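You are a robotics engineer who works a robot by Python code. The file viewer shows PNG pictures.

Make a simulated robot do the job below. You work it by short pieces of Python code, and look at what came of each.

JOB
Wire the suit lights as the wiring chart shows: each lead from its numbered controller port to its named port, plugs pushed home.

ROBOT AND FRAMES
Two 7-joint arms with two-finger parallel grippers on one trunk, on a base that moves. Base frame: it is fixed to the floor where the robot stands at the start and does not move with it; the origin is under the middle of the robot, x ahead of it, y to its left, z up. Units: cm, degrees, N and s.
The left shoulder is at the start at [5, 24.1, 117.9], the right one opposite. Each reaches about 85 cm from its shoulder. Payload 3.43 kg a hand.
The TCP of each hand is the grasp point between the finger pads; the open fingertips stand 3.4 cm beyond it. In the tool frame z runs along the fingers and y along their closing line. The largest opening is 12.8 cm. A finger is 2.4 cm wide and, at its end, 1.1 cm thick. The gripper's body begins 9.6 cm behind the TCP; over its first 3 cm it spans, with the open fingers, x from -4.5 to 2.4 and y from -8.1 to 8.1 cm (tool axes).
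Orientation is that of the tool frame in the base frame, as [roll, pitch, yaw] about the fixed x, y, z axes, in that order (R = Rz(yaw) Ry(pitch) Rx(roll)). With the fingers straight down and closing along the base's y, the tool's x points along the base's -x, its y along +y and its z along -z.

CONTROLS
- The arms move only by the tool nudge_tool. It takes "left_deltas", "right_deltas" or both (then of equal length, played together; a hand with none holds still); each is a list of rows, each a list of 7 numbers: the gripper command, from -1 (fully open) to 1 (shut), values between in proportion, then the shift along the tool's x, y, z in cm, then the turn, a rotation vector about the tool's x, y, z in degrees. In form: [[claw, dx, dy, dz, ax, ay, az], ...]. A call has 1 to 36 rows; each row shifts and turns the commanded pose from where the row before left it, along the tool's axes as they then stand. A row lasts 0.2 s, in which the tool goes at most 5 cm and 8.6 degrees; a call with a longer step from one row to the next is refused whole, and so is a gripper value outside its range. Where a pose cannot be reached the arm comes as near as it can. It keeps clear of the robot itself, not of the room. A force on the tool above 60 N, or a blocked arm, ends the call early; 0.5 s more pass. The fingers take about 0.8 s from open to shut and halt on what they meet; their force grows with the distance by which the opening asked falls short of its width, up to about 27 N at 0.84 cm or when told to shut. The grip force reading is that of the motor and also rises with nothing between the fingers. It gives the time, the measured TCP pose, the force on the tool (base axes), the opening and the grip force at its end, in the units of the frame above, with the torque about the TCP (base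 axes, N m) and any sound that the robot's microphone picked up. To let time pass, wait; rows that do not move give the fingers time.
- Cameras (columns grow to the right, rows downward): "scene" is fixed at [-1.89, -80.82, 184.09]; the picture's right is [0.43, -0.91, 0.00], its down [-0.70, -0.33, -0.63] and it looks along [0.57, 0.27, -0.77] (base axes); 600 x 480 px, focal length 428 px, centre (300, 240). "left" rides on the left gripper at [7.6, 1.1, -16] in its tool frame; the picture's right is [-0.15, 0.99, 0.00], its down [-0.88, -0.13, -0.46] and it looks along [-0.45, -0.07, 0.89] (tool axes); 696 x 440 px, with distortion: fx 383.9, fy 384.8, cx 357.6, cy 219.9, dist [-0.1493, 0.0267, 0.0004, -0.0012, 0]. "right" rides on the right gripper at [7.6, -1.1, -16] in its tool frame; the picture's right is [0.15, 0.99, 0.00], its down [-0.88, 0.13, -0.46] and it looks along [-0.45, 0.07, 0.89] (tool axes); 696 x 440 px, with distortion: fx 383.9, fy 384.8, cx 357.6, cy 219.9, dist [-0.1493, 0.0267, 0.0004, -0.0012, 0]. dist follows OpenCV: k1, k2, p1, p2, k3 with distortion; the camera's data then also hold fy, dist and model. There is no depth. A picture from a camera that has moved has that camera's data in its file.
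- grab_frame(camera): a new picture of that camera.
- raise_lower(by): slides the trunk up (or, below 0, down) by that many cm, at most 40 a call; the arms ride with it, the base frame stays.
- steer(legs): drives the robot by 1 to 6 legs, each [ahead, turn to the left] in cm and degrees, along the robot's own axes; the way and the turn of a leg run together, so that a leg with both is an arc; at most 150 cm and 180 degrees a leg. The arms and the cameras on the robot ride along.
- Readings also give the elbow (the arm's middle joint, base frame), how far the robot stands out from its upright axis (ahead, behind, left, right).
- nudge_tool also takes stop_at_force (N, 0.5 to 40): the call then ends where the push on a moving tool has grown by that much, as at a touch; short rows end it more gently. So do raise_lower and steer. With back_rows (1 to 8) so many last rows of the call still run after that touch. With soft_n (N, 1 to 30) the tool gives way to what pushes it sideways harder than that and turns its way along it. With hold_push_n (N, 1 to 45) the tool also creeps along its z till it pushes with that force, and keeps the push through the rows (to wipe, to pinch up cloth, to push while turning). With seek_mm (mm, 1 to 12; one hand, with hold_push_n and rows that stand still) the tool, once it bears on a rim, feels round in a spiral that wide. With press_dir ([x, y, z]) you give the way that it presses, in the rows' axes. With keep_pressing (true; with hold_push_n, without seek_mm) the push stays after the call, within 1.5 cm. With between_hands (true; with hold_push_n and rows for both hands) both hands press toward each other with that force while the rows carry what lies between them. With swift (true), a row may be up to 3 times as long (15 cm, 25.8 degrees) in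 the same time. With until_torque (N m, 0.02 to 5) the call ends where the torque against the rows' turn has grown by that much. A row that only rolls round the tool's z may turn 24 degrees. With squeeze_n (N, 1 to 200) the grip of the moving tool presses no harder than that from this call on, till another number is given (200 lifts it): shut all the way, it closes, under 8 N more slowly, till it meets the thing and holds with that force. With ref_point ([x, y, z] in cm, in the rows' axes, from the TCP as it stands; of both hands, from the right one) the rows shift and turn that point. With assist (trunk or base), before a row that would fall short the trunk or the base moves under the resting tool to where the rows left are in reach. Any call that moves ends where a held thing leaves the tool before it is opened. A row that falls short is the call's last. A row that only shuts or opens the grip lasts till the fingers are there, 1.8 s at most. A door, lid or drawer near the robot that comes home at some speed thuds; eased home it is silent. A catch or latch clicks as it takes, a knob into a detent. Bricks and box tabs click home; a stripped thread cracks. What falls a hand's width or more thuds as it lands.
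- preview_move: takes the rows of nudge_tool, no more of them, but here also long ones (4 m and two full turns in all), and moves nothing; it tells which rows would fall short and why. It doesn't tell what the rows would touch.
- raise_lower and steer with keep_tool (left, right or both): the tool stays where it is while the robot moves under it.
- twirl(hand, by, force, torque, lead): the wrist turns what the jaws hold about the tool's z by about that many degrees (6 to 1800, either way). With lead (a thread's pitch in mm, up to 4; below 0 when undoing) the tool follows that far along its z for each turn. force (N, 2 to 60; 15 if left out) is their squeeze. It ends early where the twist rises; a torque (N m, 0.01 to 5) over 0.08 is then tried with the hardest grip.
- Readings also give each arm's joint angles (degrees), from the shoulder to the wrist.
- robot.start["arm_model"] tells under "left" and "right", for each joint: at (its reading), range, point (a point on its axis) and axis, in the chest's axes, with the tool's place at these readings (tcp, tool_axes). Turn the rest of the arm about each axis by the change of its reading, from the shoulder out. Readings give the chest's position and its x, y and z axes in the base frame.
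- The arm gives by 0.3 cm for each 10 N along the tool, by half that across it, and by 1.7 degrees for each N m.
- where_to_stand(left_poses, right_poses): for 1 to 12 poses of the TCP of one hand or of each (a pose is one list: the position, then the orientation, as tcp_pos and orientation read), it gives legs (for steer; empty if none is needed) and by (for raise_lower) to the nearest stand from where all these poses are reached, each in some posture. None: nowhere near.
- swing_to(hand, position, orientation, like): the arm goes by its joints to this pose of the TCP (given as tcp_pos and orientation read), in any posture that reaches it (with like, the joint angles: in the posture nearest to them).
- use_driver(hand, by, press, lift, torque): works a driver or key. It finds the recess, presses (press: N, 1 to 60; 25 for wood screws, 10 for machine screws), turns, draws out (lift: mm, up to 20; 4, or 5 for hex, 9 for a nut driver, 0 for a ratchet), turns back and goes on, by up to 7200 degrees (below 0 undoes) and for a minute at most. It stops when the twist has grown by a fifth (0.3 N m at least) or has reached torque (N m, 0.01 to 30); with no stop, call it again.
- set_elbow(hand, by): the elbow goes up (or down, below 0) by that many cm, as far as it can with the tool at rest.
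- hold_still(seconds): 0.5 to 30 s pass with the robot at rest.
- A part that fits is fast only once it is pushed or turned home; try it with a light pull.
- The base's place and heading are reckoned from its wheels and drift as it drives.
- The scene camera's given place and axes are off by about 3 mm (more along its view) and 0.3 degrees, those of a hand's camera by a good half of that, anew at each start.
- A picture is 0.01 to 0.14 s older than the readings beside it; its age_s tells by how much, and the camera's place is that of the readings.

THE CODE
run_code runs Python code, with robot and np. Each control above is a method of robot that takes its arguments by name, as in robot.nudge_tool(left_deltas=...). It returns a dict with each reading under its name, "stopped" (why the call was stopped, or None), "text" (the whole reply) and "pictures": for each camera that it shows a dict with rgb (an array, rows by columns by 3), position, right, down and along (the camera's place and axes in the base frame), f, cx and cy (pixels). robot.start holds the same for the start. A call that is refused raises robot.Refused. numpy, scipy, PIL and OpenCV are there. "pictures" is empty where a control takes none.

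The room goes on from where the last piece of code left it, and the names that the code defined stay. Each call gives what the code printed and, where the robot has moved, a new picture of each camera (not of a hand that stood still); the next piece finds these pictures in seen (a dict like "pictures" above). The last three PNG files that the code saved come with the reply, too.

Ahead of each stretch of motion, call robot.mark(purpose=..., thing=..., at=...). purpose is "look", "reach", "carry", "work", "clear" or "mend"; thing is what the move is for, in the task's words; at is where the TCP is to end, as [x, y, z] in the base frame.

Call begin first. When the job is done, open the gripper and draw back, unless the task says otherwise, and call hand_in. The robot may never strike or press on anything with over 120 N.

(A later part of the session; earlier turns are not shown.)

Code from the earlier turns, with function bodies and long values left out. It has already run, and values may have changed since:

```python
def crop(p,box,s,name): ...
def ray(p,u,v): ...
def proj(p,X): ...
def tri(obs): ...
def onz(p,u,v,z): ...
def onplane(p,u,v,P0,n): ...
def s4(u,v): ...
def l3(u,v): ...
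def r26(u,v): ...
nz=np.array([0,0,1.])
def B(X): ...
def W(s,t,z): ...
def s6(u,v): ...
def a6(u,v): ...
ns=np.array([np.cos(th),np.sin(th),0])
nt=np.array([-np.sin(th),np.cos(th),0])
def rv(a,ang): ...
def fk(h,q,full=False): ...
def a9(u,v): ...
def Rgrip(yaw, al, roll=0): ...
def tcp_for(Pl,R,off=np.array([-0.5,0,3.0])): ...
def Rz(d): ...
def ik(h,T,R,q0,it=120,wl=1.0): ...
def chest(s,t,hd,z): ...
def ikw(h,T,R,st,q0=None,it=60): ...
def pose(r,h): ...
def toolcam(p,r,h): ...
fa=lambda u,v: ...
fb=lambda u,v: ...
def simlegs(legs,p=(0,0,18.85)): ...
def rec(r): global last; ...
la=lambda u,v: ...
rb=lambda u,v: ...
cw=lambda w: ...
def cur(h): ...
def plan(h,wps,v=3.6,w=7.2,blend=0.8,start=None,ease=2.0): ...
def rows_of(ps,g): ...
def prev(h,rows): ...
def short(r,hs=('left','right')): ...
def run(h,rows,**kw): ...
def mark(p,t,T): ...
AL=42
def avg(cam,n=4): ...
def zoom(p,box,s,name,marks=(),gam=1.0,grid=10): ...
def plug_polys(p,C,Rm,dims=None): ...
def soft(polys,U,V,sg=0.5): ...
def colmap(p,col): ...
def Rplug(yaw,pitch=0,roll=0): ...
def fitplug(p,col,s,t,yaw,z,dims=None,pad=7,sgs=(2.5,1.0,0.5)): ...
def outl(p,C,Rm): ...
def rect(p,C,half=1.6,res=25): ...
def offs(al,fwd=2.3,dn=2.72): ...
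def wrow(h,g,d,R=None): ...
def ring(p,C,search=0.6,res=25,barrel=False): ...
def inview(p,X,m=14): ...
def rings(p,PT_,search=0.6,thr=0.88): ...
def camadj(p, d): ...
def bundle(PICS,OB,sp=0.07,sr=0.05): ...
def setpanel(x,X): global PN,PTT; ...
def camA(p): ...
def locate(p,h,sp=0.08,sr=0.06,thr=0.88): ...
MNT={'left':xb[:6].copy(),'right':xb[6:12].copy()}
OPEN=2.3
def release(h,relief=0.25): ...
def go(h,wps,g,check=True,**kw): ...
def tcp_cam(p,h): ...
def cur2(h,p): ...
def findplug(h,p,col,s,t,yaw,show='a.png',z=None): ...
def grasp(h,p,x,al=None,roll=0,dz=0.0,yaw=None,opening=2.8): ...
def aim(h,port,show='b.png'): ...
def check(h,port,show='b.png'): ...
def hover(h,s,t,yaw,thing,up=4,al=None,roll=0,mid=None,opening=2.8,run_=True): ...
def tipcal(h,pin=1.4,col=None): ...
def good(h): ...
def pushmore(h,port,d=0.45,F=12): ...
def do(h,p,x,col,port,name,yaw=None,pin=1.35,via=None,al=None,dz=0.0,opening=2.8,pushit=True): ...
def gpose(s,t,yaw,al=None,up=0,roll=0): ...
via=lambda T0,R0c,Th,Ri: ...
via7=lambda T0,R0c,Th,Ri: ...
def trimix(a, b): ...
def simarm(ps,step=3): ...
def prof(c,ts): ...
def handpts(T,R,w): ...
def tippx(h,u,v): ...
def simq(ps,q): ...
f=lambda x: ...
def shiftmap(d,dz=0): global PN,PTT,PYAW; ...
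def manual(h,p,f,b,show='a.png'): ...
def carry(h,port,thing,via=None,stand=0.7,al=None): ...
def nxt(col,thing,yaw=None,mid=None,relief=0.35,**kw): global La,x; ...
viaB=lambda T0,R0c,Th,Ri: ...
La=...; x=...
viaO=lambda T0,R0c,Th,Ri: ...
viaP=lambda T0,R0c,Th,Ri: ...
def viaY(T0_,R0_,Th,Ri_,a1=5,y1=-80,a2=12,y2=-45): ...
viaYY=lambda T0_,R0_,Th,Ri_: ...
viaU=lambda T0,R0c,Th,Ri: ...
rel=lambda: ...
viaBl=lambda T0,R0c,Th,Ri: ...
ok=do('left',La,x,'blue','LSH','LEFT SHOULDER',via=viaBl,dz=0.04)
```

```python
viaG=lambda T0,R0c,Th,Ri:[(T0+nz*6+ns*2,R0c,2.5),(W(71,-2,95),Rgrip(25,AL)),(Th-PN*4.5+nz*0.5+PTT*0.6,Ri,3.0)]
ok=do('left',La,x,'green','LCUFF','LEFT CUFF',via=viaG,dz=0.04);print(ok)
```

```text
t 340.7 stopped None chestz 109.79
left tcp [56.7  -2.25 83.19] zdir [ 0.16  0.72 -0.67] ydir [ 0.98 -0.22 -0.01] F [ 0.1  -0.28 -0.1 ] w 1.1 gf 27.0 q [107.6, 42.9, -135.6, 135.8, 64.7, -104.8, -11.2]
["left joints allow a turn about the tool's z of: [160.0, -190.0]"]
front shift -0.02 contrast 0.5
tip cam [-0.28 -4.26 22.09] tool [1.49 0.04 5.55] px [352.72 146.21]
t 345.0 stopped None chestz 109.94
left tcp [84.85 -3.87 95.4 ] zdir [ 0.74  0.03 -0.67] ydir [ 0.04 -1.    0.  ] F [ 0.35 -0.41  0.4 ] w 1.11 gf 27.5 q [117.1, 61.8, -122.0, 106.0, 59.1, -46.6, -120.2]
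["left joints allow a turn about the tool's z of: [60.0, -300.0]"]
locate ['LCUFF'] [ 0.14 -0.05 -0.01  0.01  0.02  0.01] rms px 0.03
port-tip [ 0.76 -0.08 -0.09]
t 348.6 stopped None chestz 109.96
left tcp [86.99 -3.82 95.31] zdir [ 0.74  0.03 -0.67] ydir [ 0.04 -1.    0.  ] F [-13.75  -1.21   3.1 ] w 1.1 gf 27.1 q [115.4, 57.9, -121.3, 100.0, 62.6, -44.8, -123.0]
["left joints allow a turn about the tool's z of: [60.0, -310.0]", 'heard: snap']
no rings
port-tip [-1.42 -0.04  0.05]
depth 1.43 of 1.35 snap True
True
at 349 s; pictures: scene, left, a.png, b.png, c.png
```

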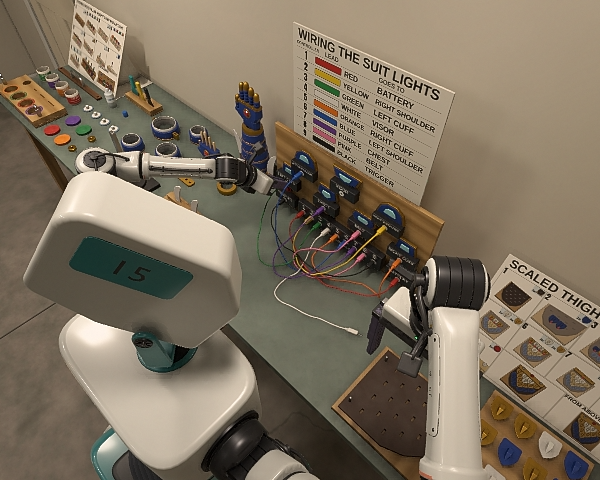

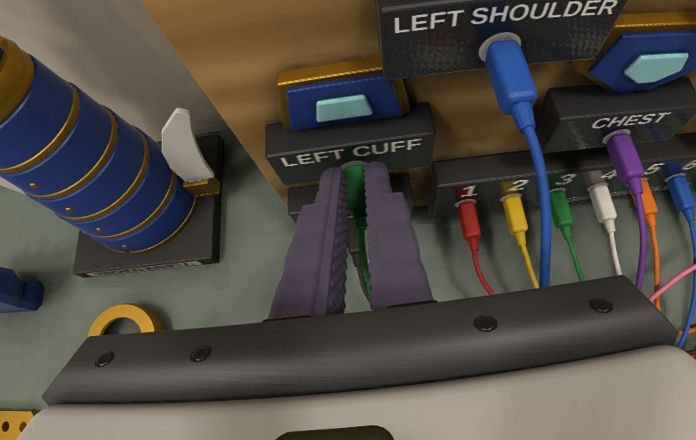

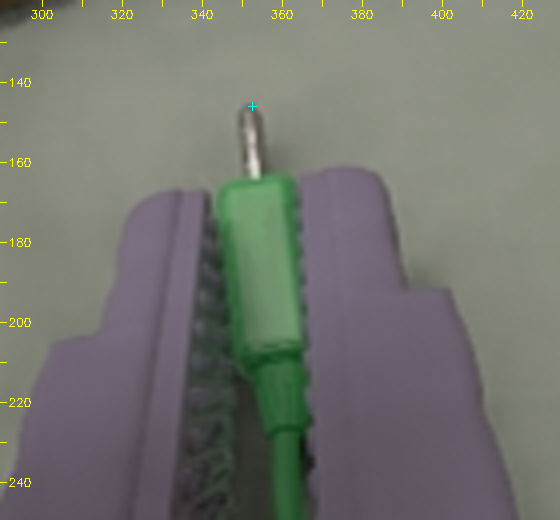

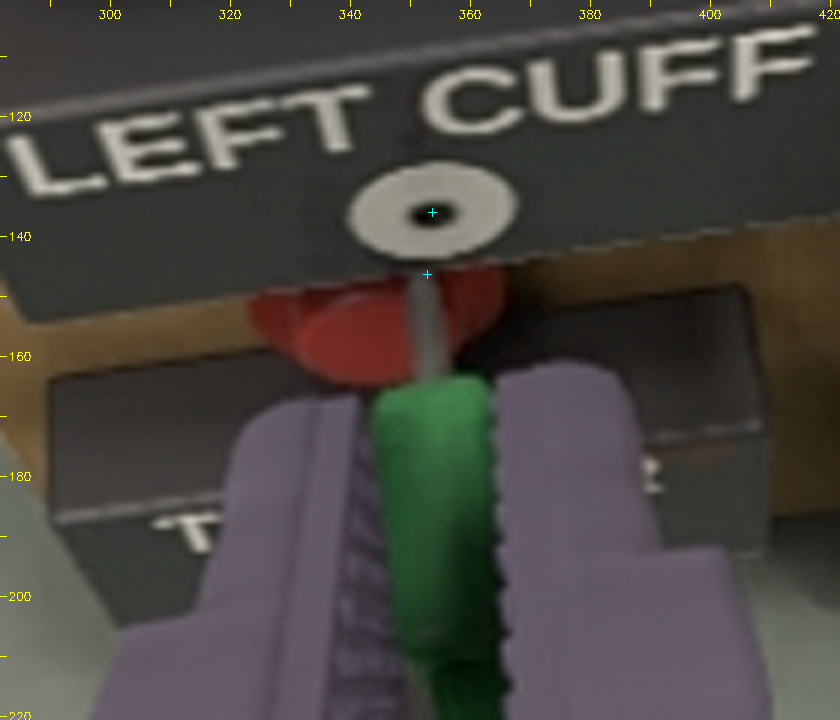

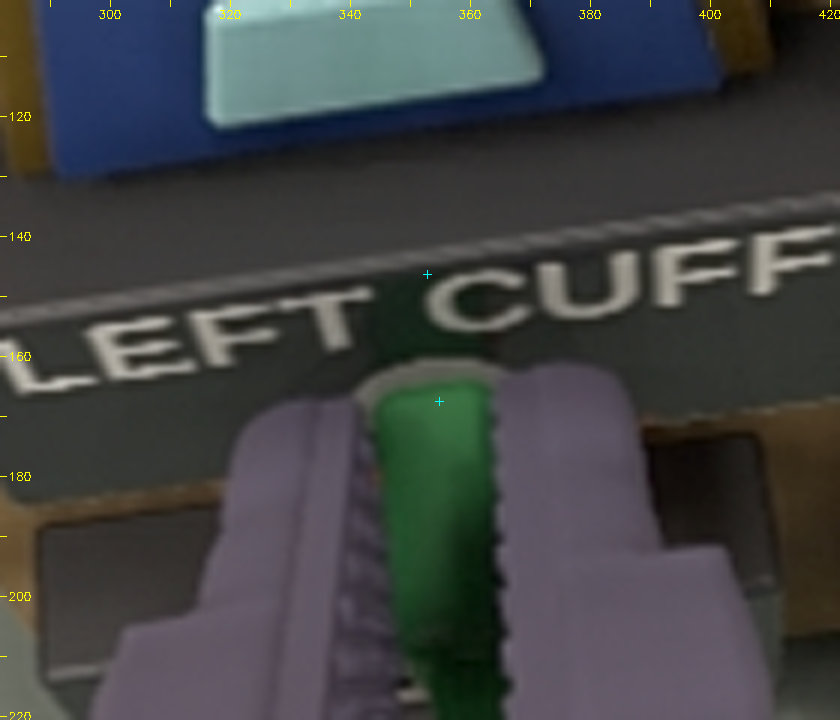

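```python
nxt('white','white lead, VISOR plug',mid=[gpose(75,-5,-5,up=18),gpose(70,-29,-40,up=14)],relief=rel())
```

```text
every row is in reach
t 349.6 stopped None chestz 109.86
left tcp [87.35 -3.85 95.18] zdir [ 0.75  0.03 -0.67] ydir [ 0.04 -1.    0.  ] F [ 0.41  0.35 -0.3 ] w 2.3 gf 0.0 q [115.0, 58.2, -121.2, 100.2, 61.0, -44.2, -122.1]
["left joints allow a turn about the tool's z of: [60.0, -310.0]"]
t 354.2 stopped None chestz 109.65
left tcp [ 71.83 -46.4   87.17] zdir [ 0.31 -0.68 -0.67] ydir [-0.91 -0.41  0.  ] F [ 0.38 -0.5  -1.5 ] w 2.78 gf 0.0 q [105.1, 21.1, -119.9, 107.4, 65.7, -18.4, -141.0]
["left joints allow a turn about the tool's z of: [180.0, -360.0]"]
white plug at [ 72.8  -48.81 -67.4 ]
at 354 s; pictures: scene, left, a.png
```

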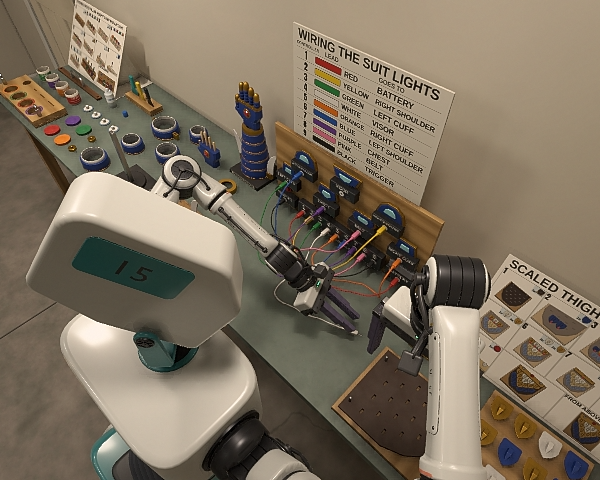

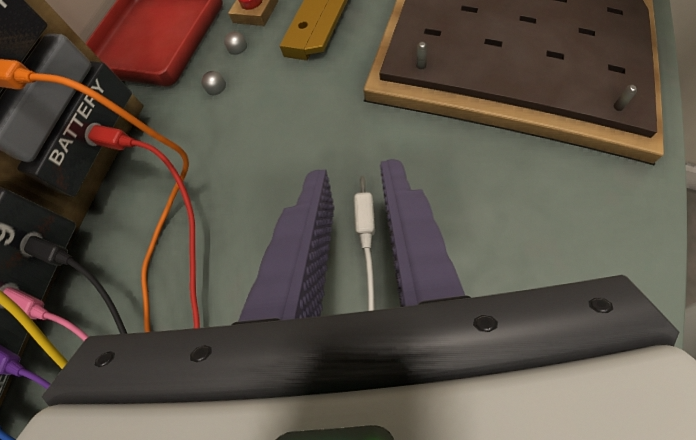

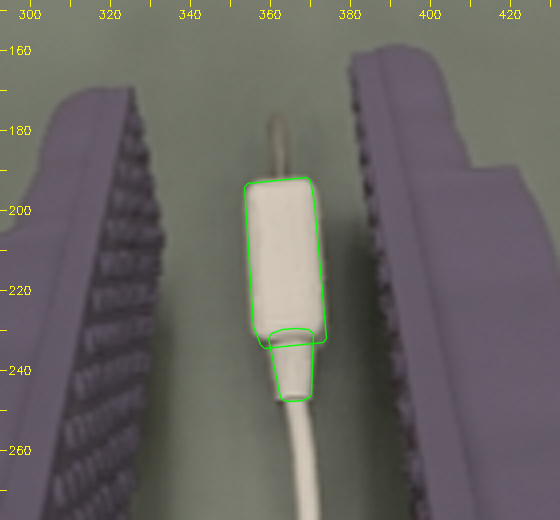

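```python
viaW=lambda T0,R0c,Th,Ri:[(T0+nz*7+nt*1.5-ns*0.5,R0c,2.5),(W(72,-33,102),Rgrip(-28,AL)),(Th-PN*5+nz*0.6,Ri,3.0)]
ok=do('left',La,x,'white','VISOR','VISOR',via=viaW,dz=0.04);print(ok)
```

```text
t 356.5 stopped None chestz 109.65
left tcp [ 71.85 -46.48  83.3 ] zdir [ 0.28 -0.69 -0.67] ydir [-0.92 -0.38  0.  ] F [ 0.35 -0.09  0.1 ] w 1.09 gf 27.4 q [99.4, 20.4, -120.9, 104.4, 60.6, -16.1, -141.7]
["left joints allow a turn about the tool's z of: [170.0, -360.0]"]
front shift -0.06 contrast 0.62
tip cam [-0.26 -4.16 22.24] tool [1.33 0.04 5.63] px [353.14 148.38]
t 360.4 stopped None chestz 109.81
left tcp [ 85.62 -25.54 105.27] zdir [ 0.74  0.02 -0.67] ydir [ 0.03 -1.   -0.  ] F [-0.66  0.09  0.4 ] w 1.08 gf 27.2 q [125.3, 28.6, -114.4, 100.6, 71.7, -62.4, -101.7]
["left joints allow a turn about the tool's z of: [70.0, -340.0]"]
locate ['VISOR'] [ 0.04  0.09  0.02 -0.02  0.01  0.  ] rms px 0.02
port-tip [0.77 0.16 0.2 ]
t 364.2 stopped None chestz 109.88
left tcp [ 87.68 -25.26 105.43] zdir [ 0.73  0.02 -0.68] ydir [ 0.02 -1.   -0.  ] F [-15.24  -0.24   0.7 ] w 1.08 gf 26.8 q [123.2, 26.9, -113.7, 94.0, 73.9, -61.2, -106.8]
["left joints allow a turn about the tool's z of: [70.0, -340.0]", 'heard: snap']
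no rings
port-tip [-1.39 -0.06  0.11]
depth 1.39 of 1.35 snap True
True
at 364 s; pictures: scene, left, a.png, b.png, c.png
```

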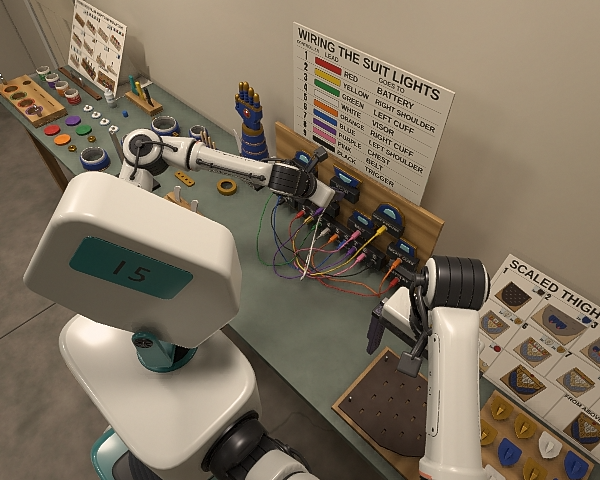

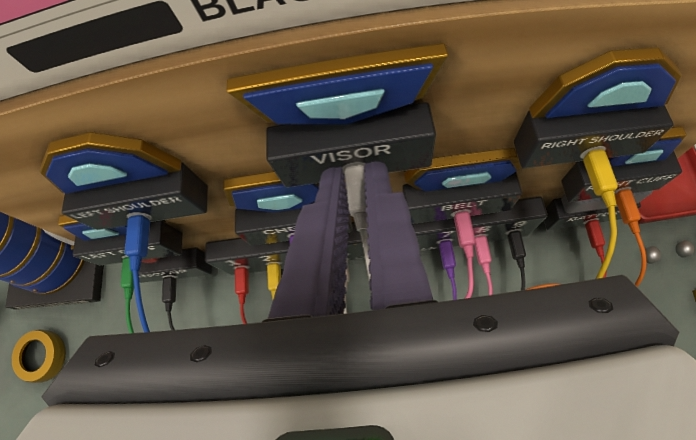

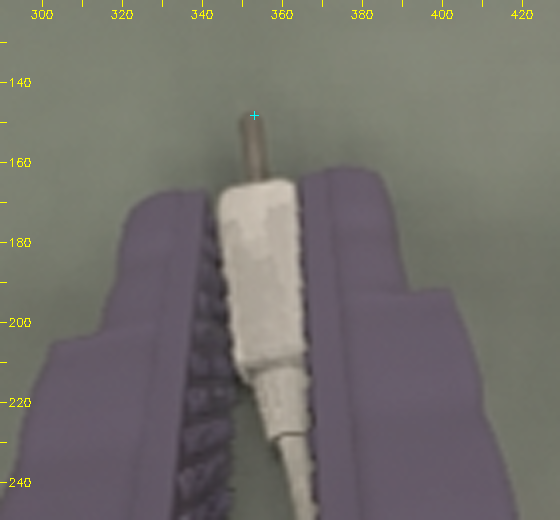

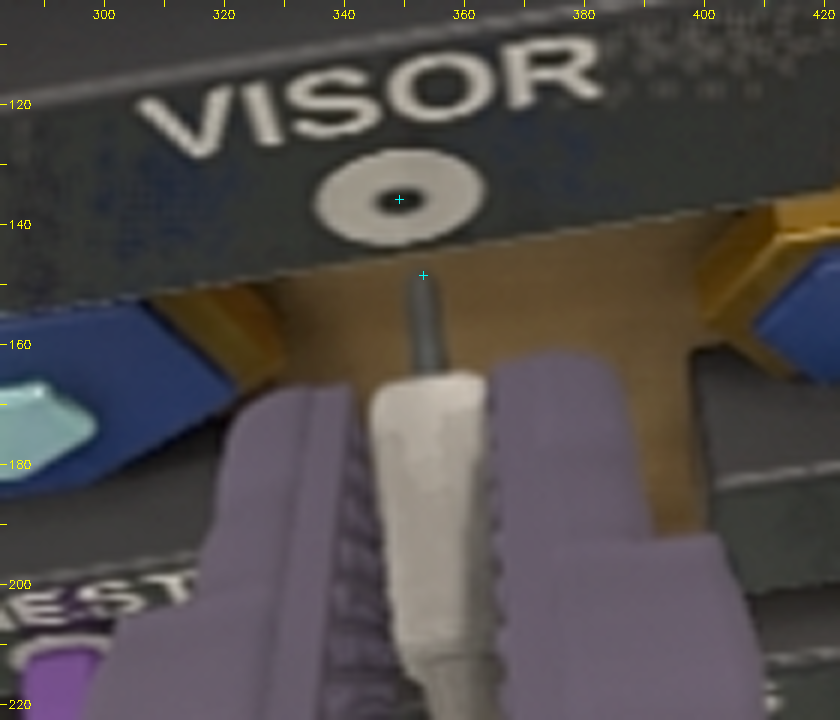

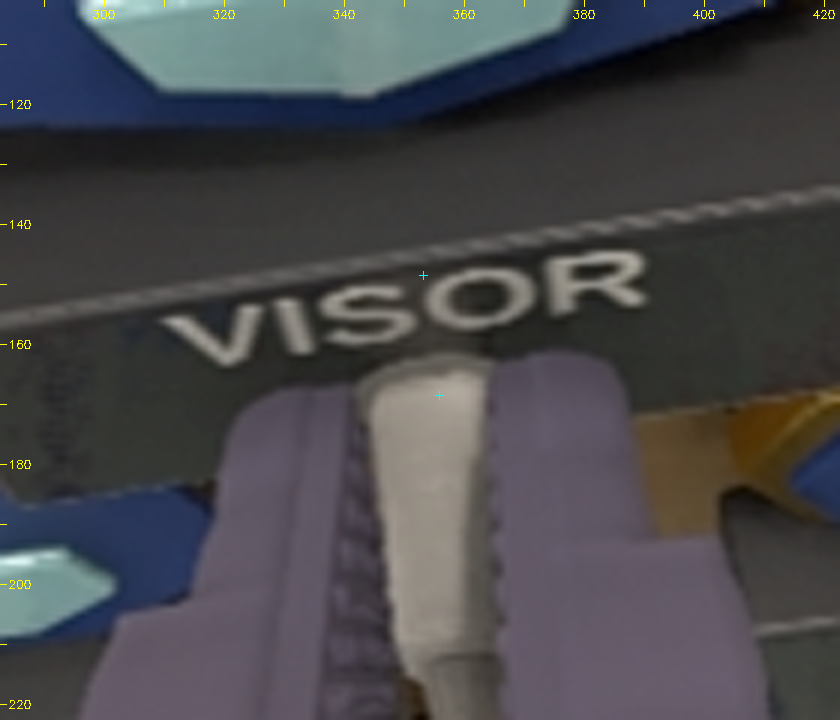

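```python
release('left',rel())
T0,R0c=cur('left');Tt=W(72,-24,111)
mark('clear','draw back from the panel',Tt)
r=go('left',[(T0-R0c[:,2]*2+nz*2.5,R0c,2.0),(Tt,Rgrip(2,40))],lambda f:cw(OPEN) if f<0.35 else -1.0)
Lf=avg('left',6);cf=camadj(Lf,MNT['left'])
zoom(cf,(150,20,570,270),3.2,'a.png',gam=.8,grid=0)
sf=avg('scene',4);crop(sf,(240,140,440,320),6,'b.png')
```

```text
t 365.1 stopped None chestz 109.97
left tcp [ 87.94 -25.22 105.47] zdir [ 0.74  0.03 -0.67] ydir [ 0.03 -1.   -0.  ] F [-0.6 -0.1 -0.3] w 2.29 gf 0.0 q [123.2, 26.8, -113.9, 94.1, 72.8, -61.2, -105.7]
["left joints allow a turn about the tool's z of: [70.0, -340.0]"]
t 367.3 stopped None chestz 110.0
left tcp [ 72.04 -23.86 110.89] zdir [ 0.77  0.02 -0.64] ydir [ 0.03 -1.    0.  ] F [ 0.29 -0.22  0.2 ] w 12.73 gf 0.1 q [140.9, 40.2, -109.1, 126.1, 79.4, -74.1, -93.2]
["left joints allow a turn about the tool's z of: [80.0, -270.0]"]
at 367 s; pictures: scene, left, a.png, b.png
```

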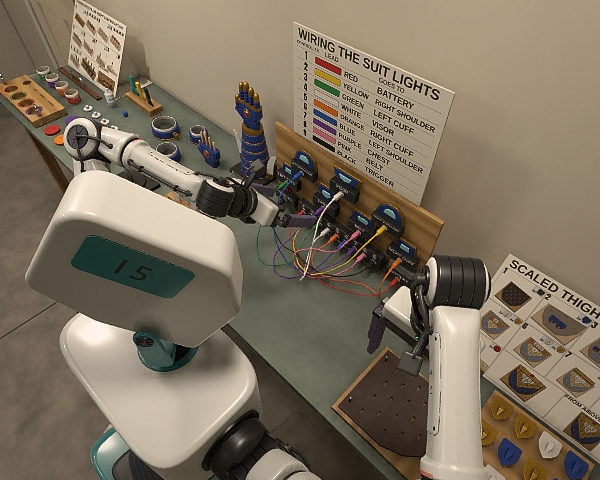

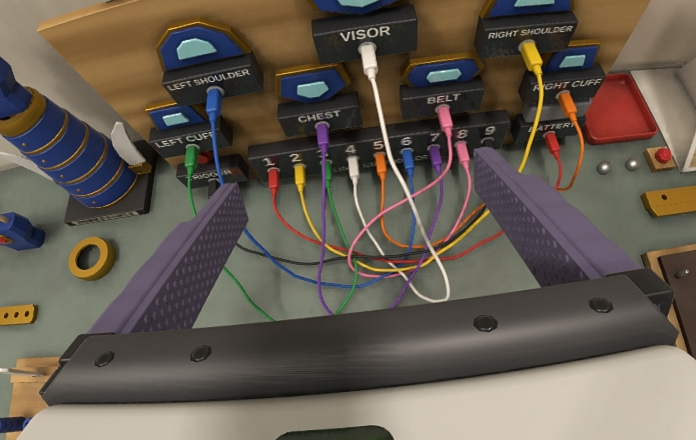

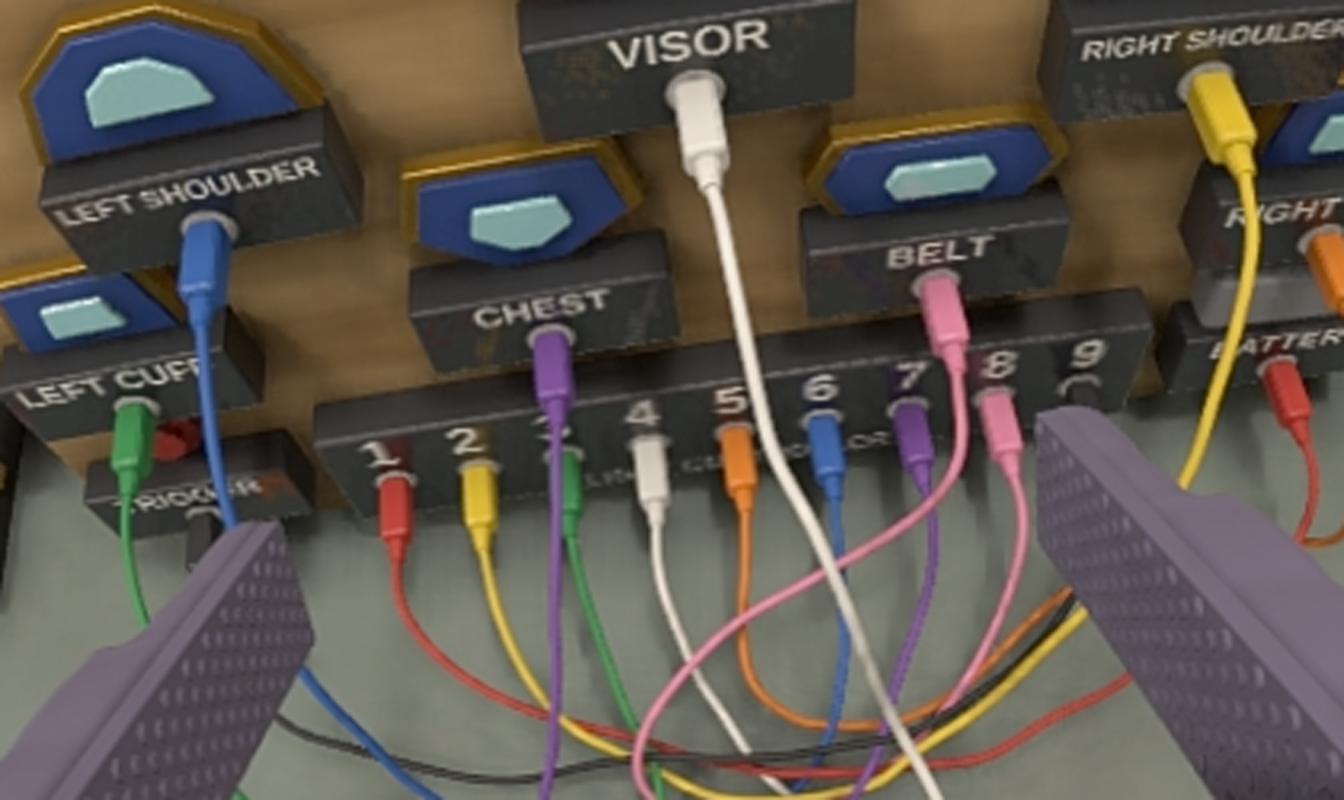

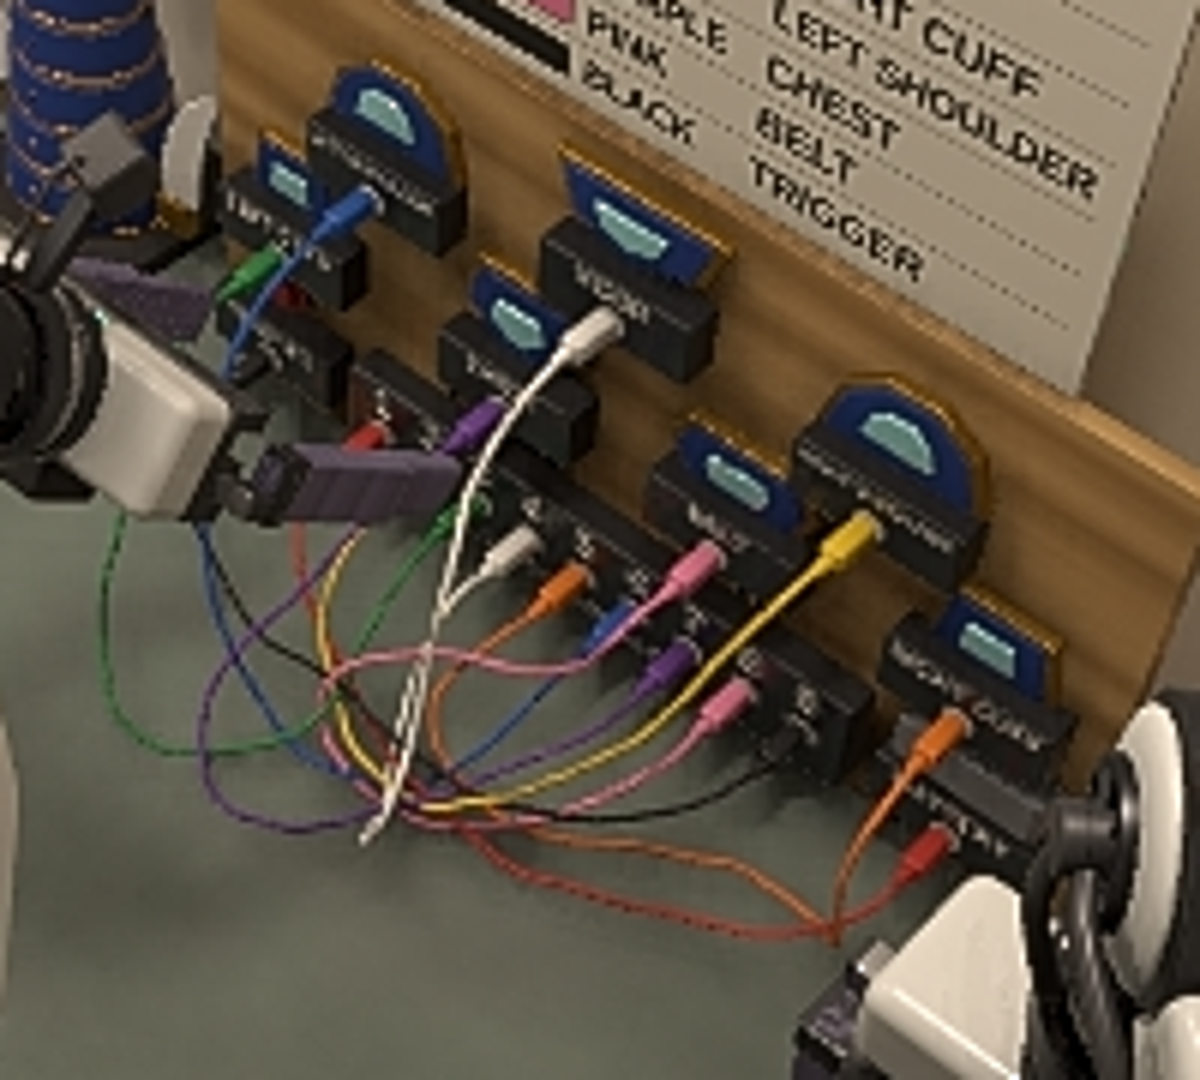

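```python
from PIL import Image
rs = robot.grab_frame(camera="scene")
rl = robot.grab_frame(camera="left")
a = rs["pictures"]["scene"]["rgb"]; b = rl["pictures"]["left"]["rgb"]
Image.fromarray(np.asarray(a).astype(np.uint8)).resize((1200,960), Image.LANCZOS).save("final_scene.png")
Image.fromarray(np.asarray(b).astype(np.uint8)).resize((1392,880), Image.LANCZOS).save("final_left.png")
print(rl["text"][:1500])
```

```text
taken
at 367 s; pictures: final_scene.png, final_left.png
```

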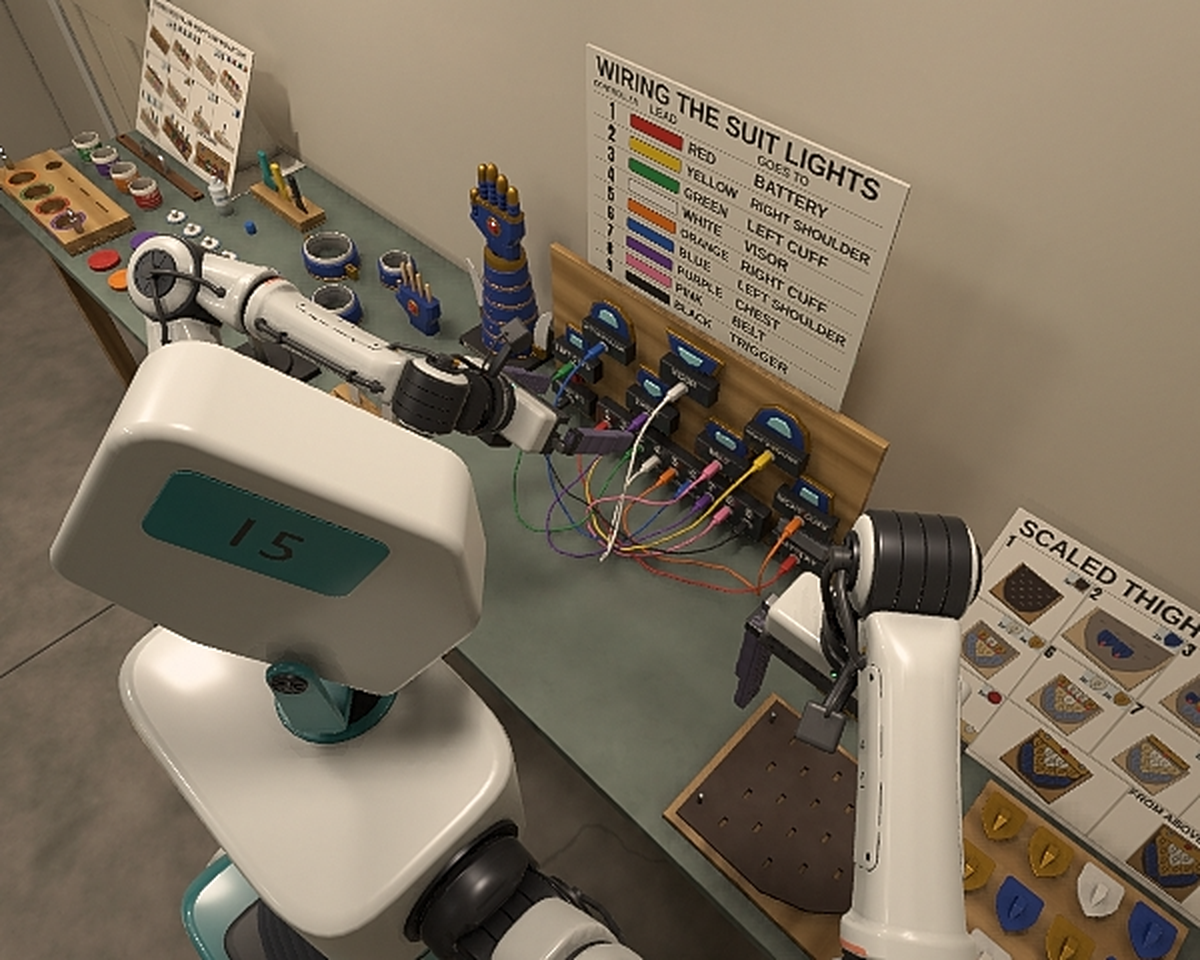

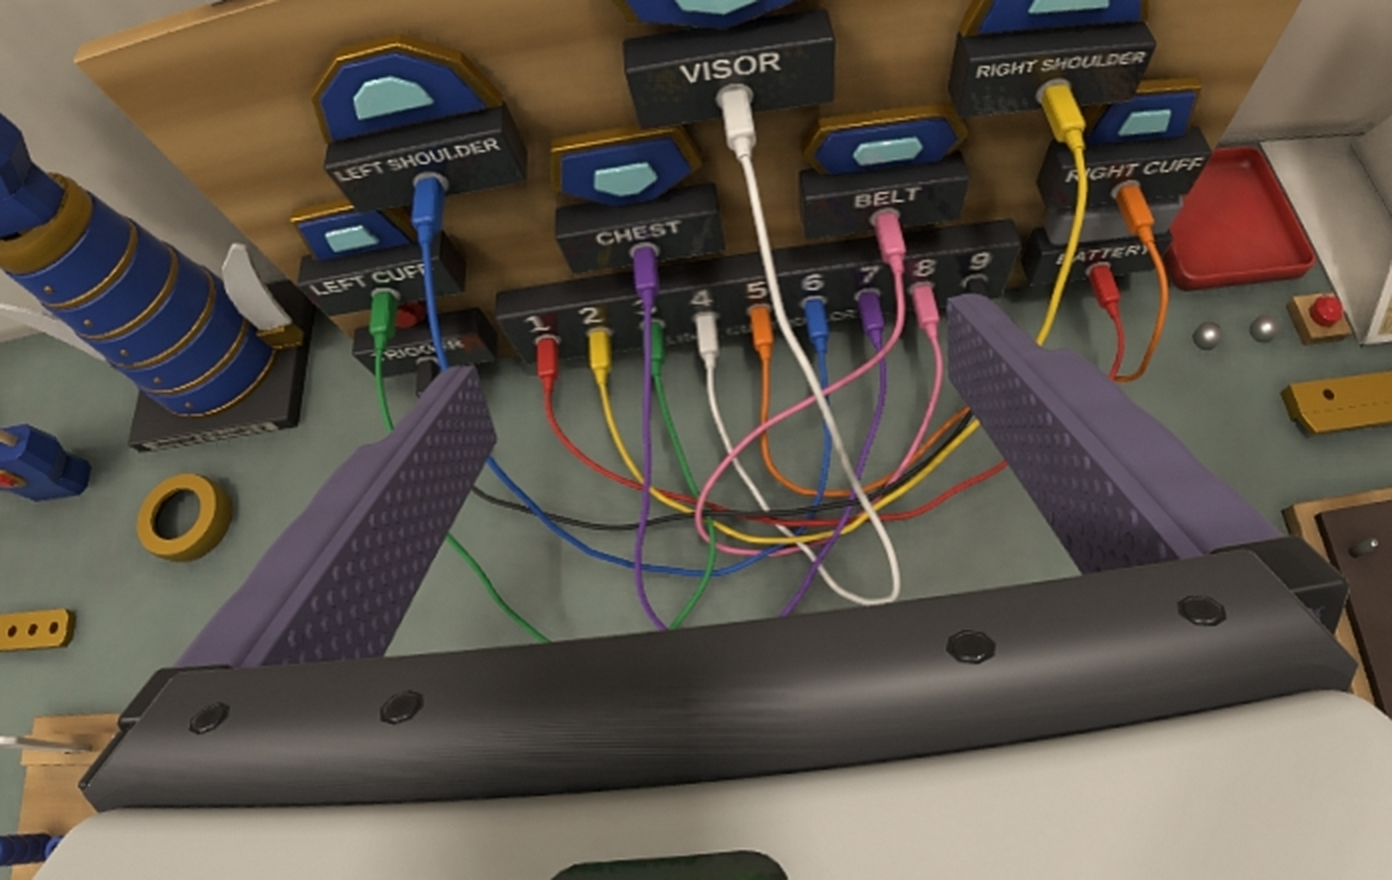

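Request:
hand_in()

```text
Handed in.
```

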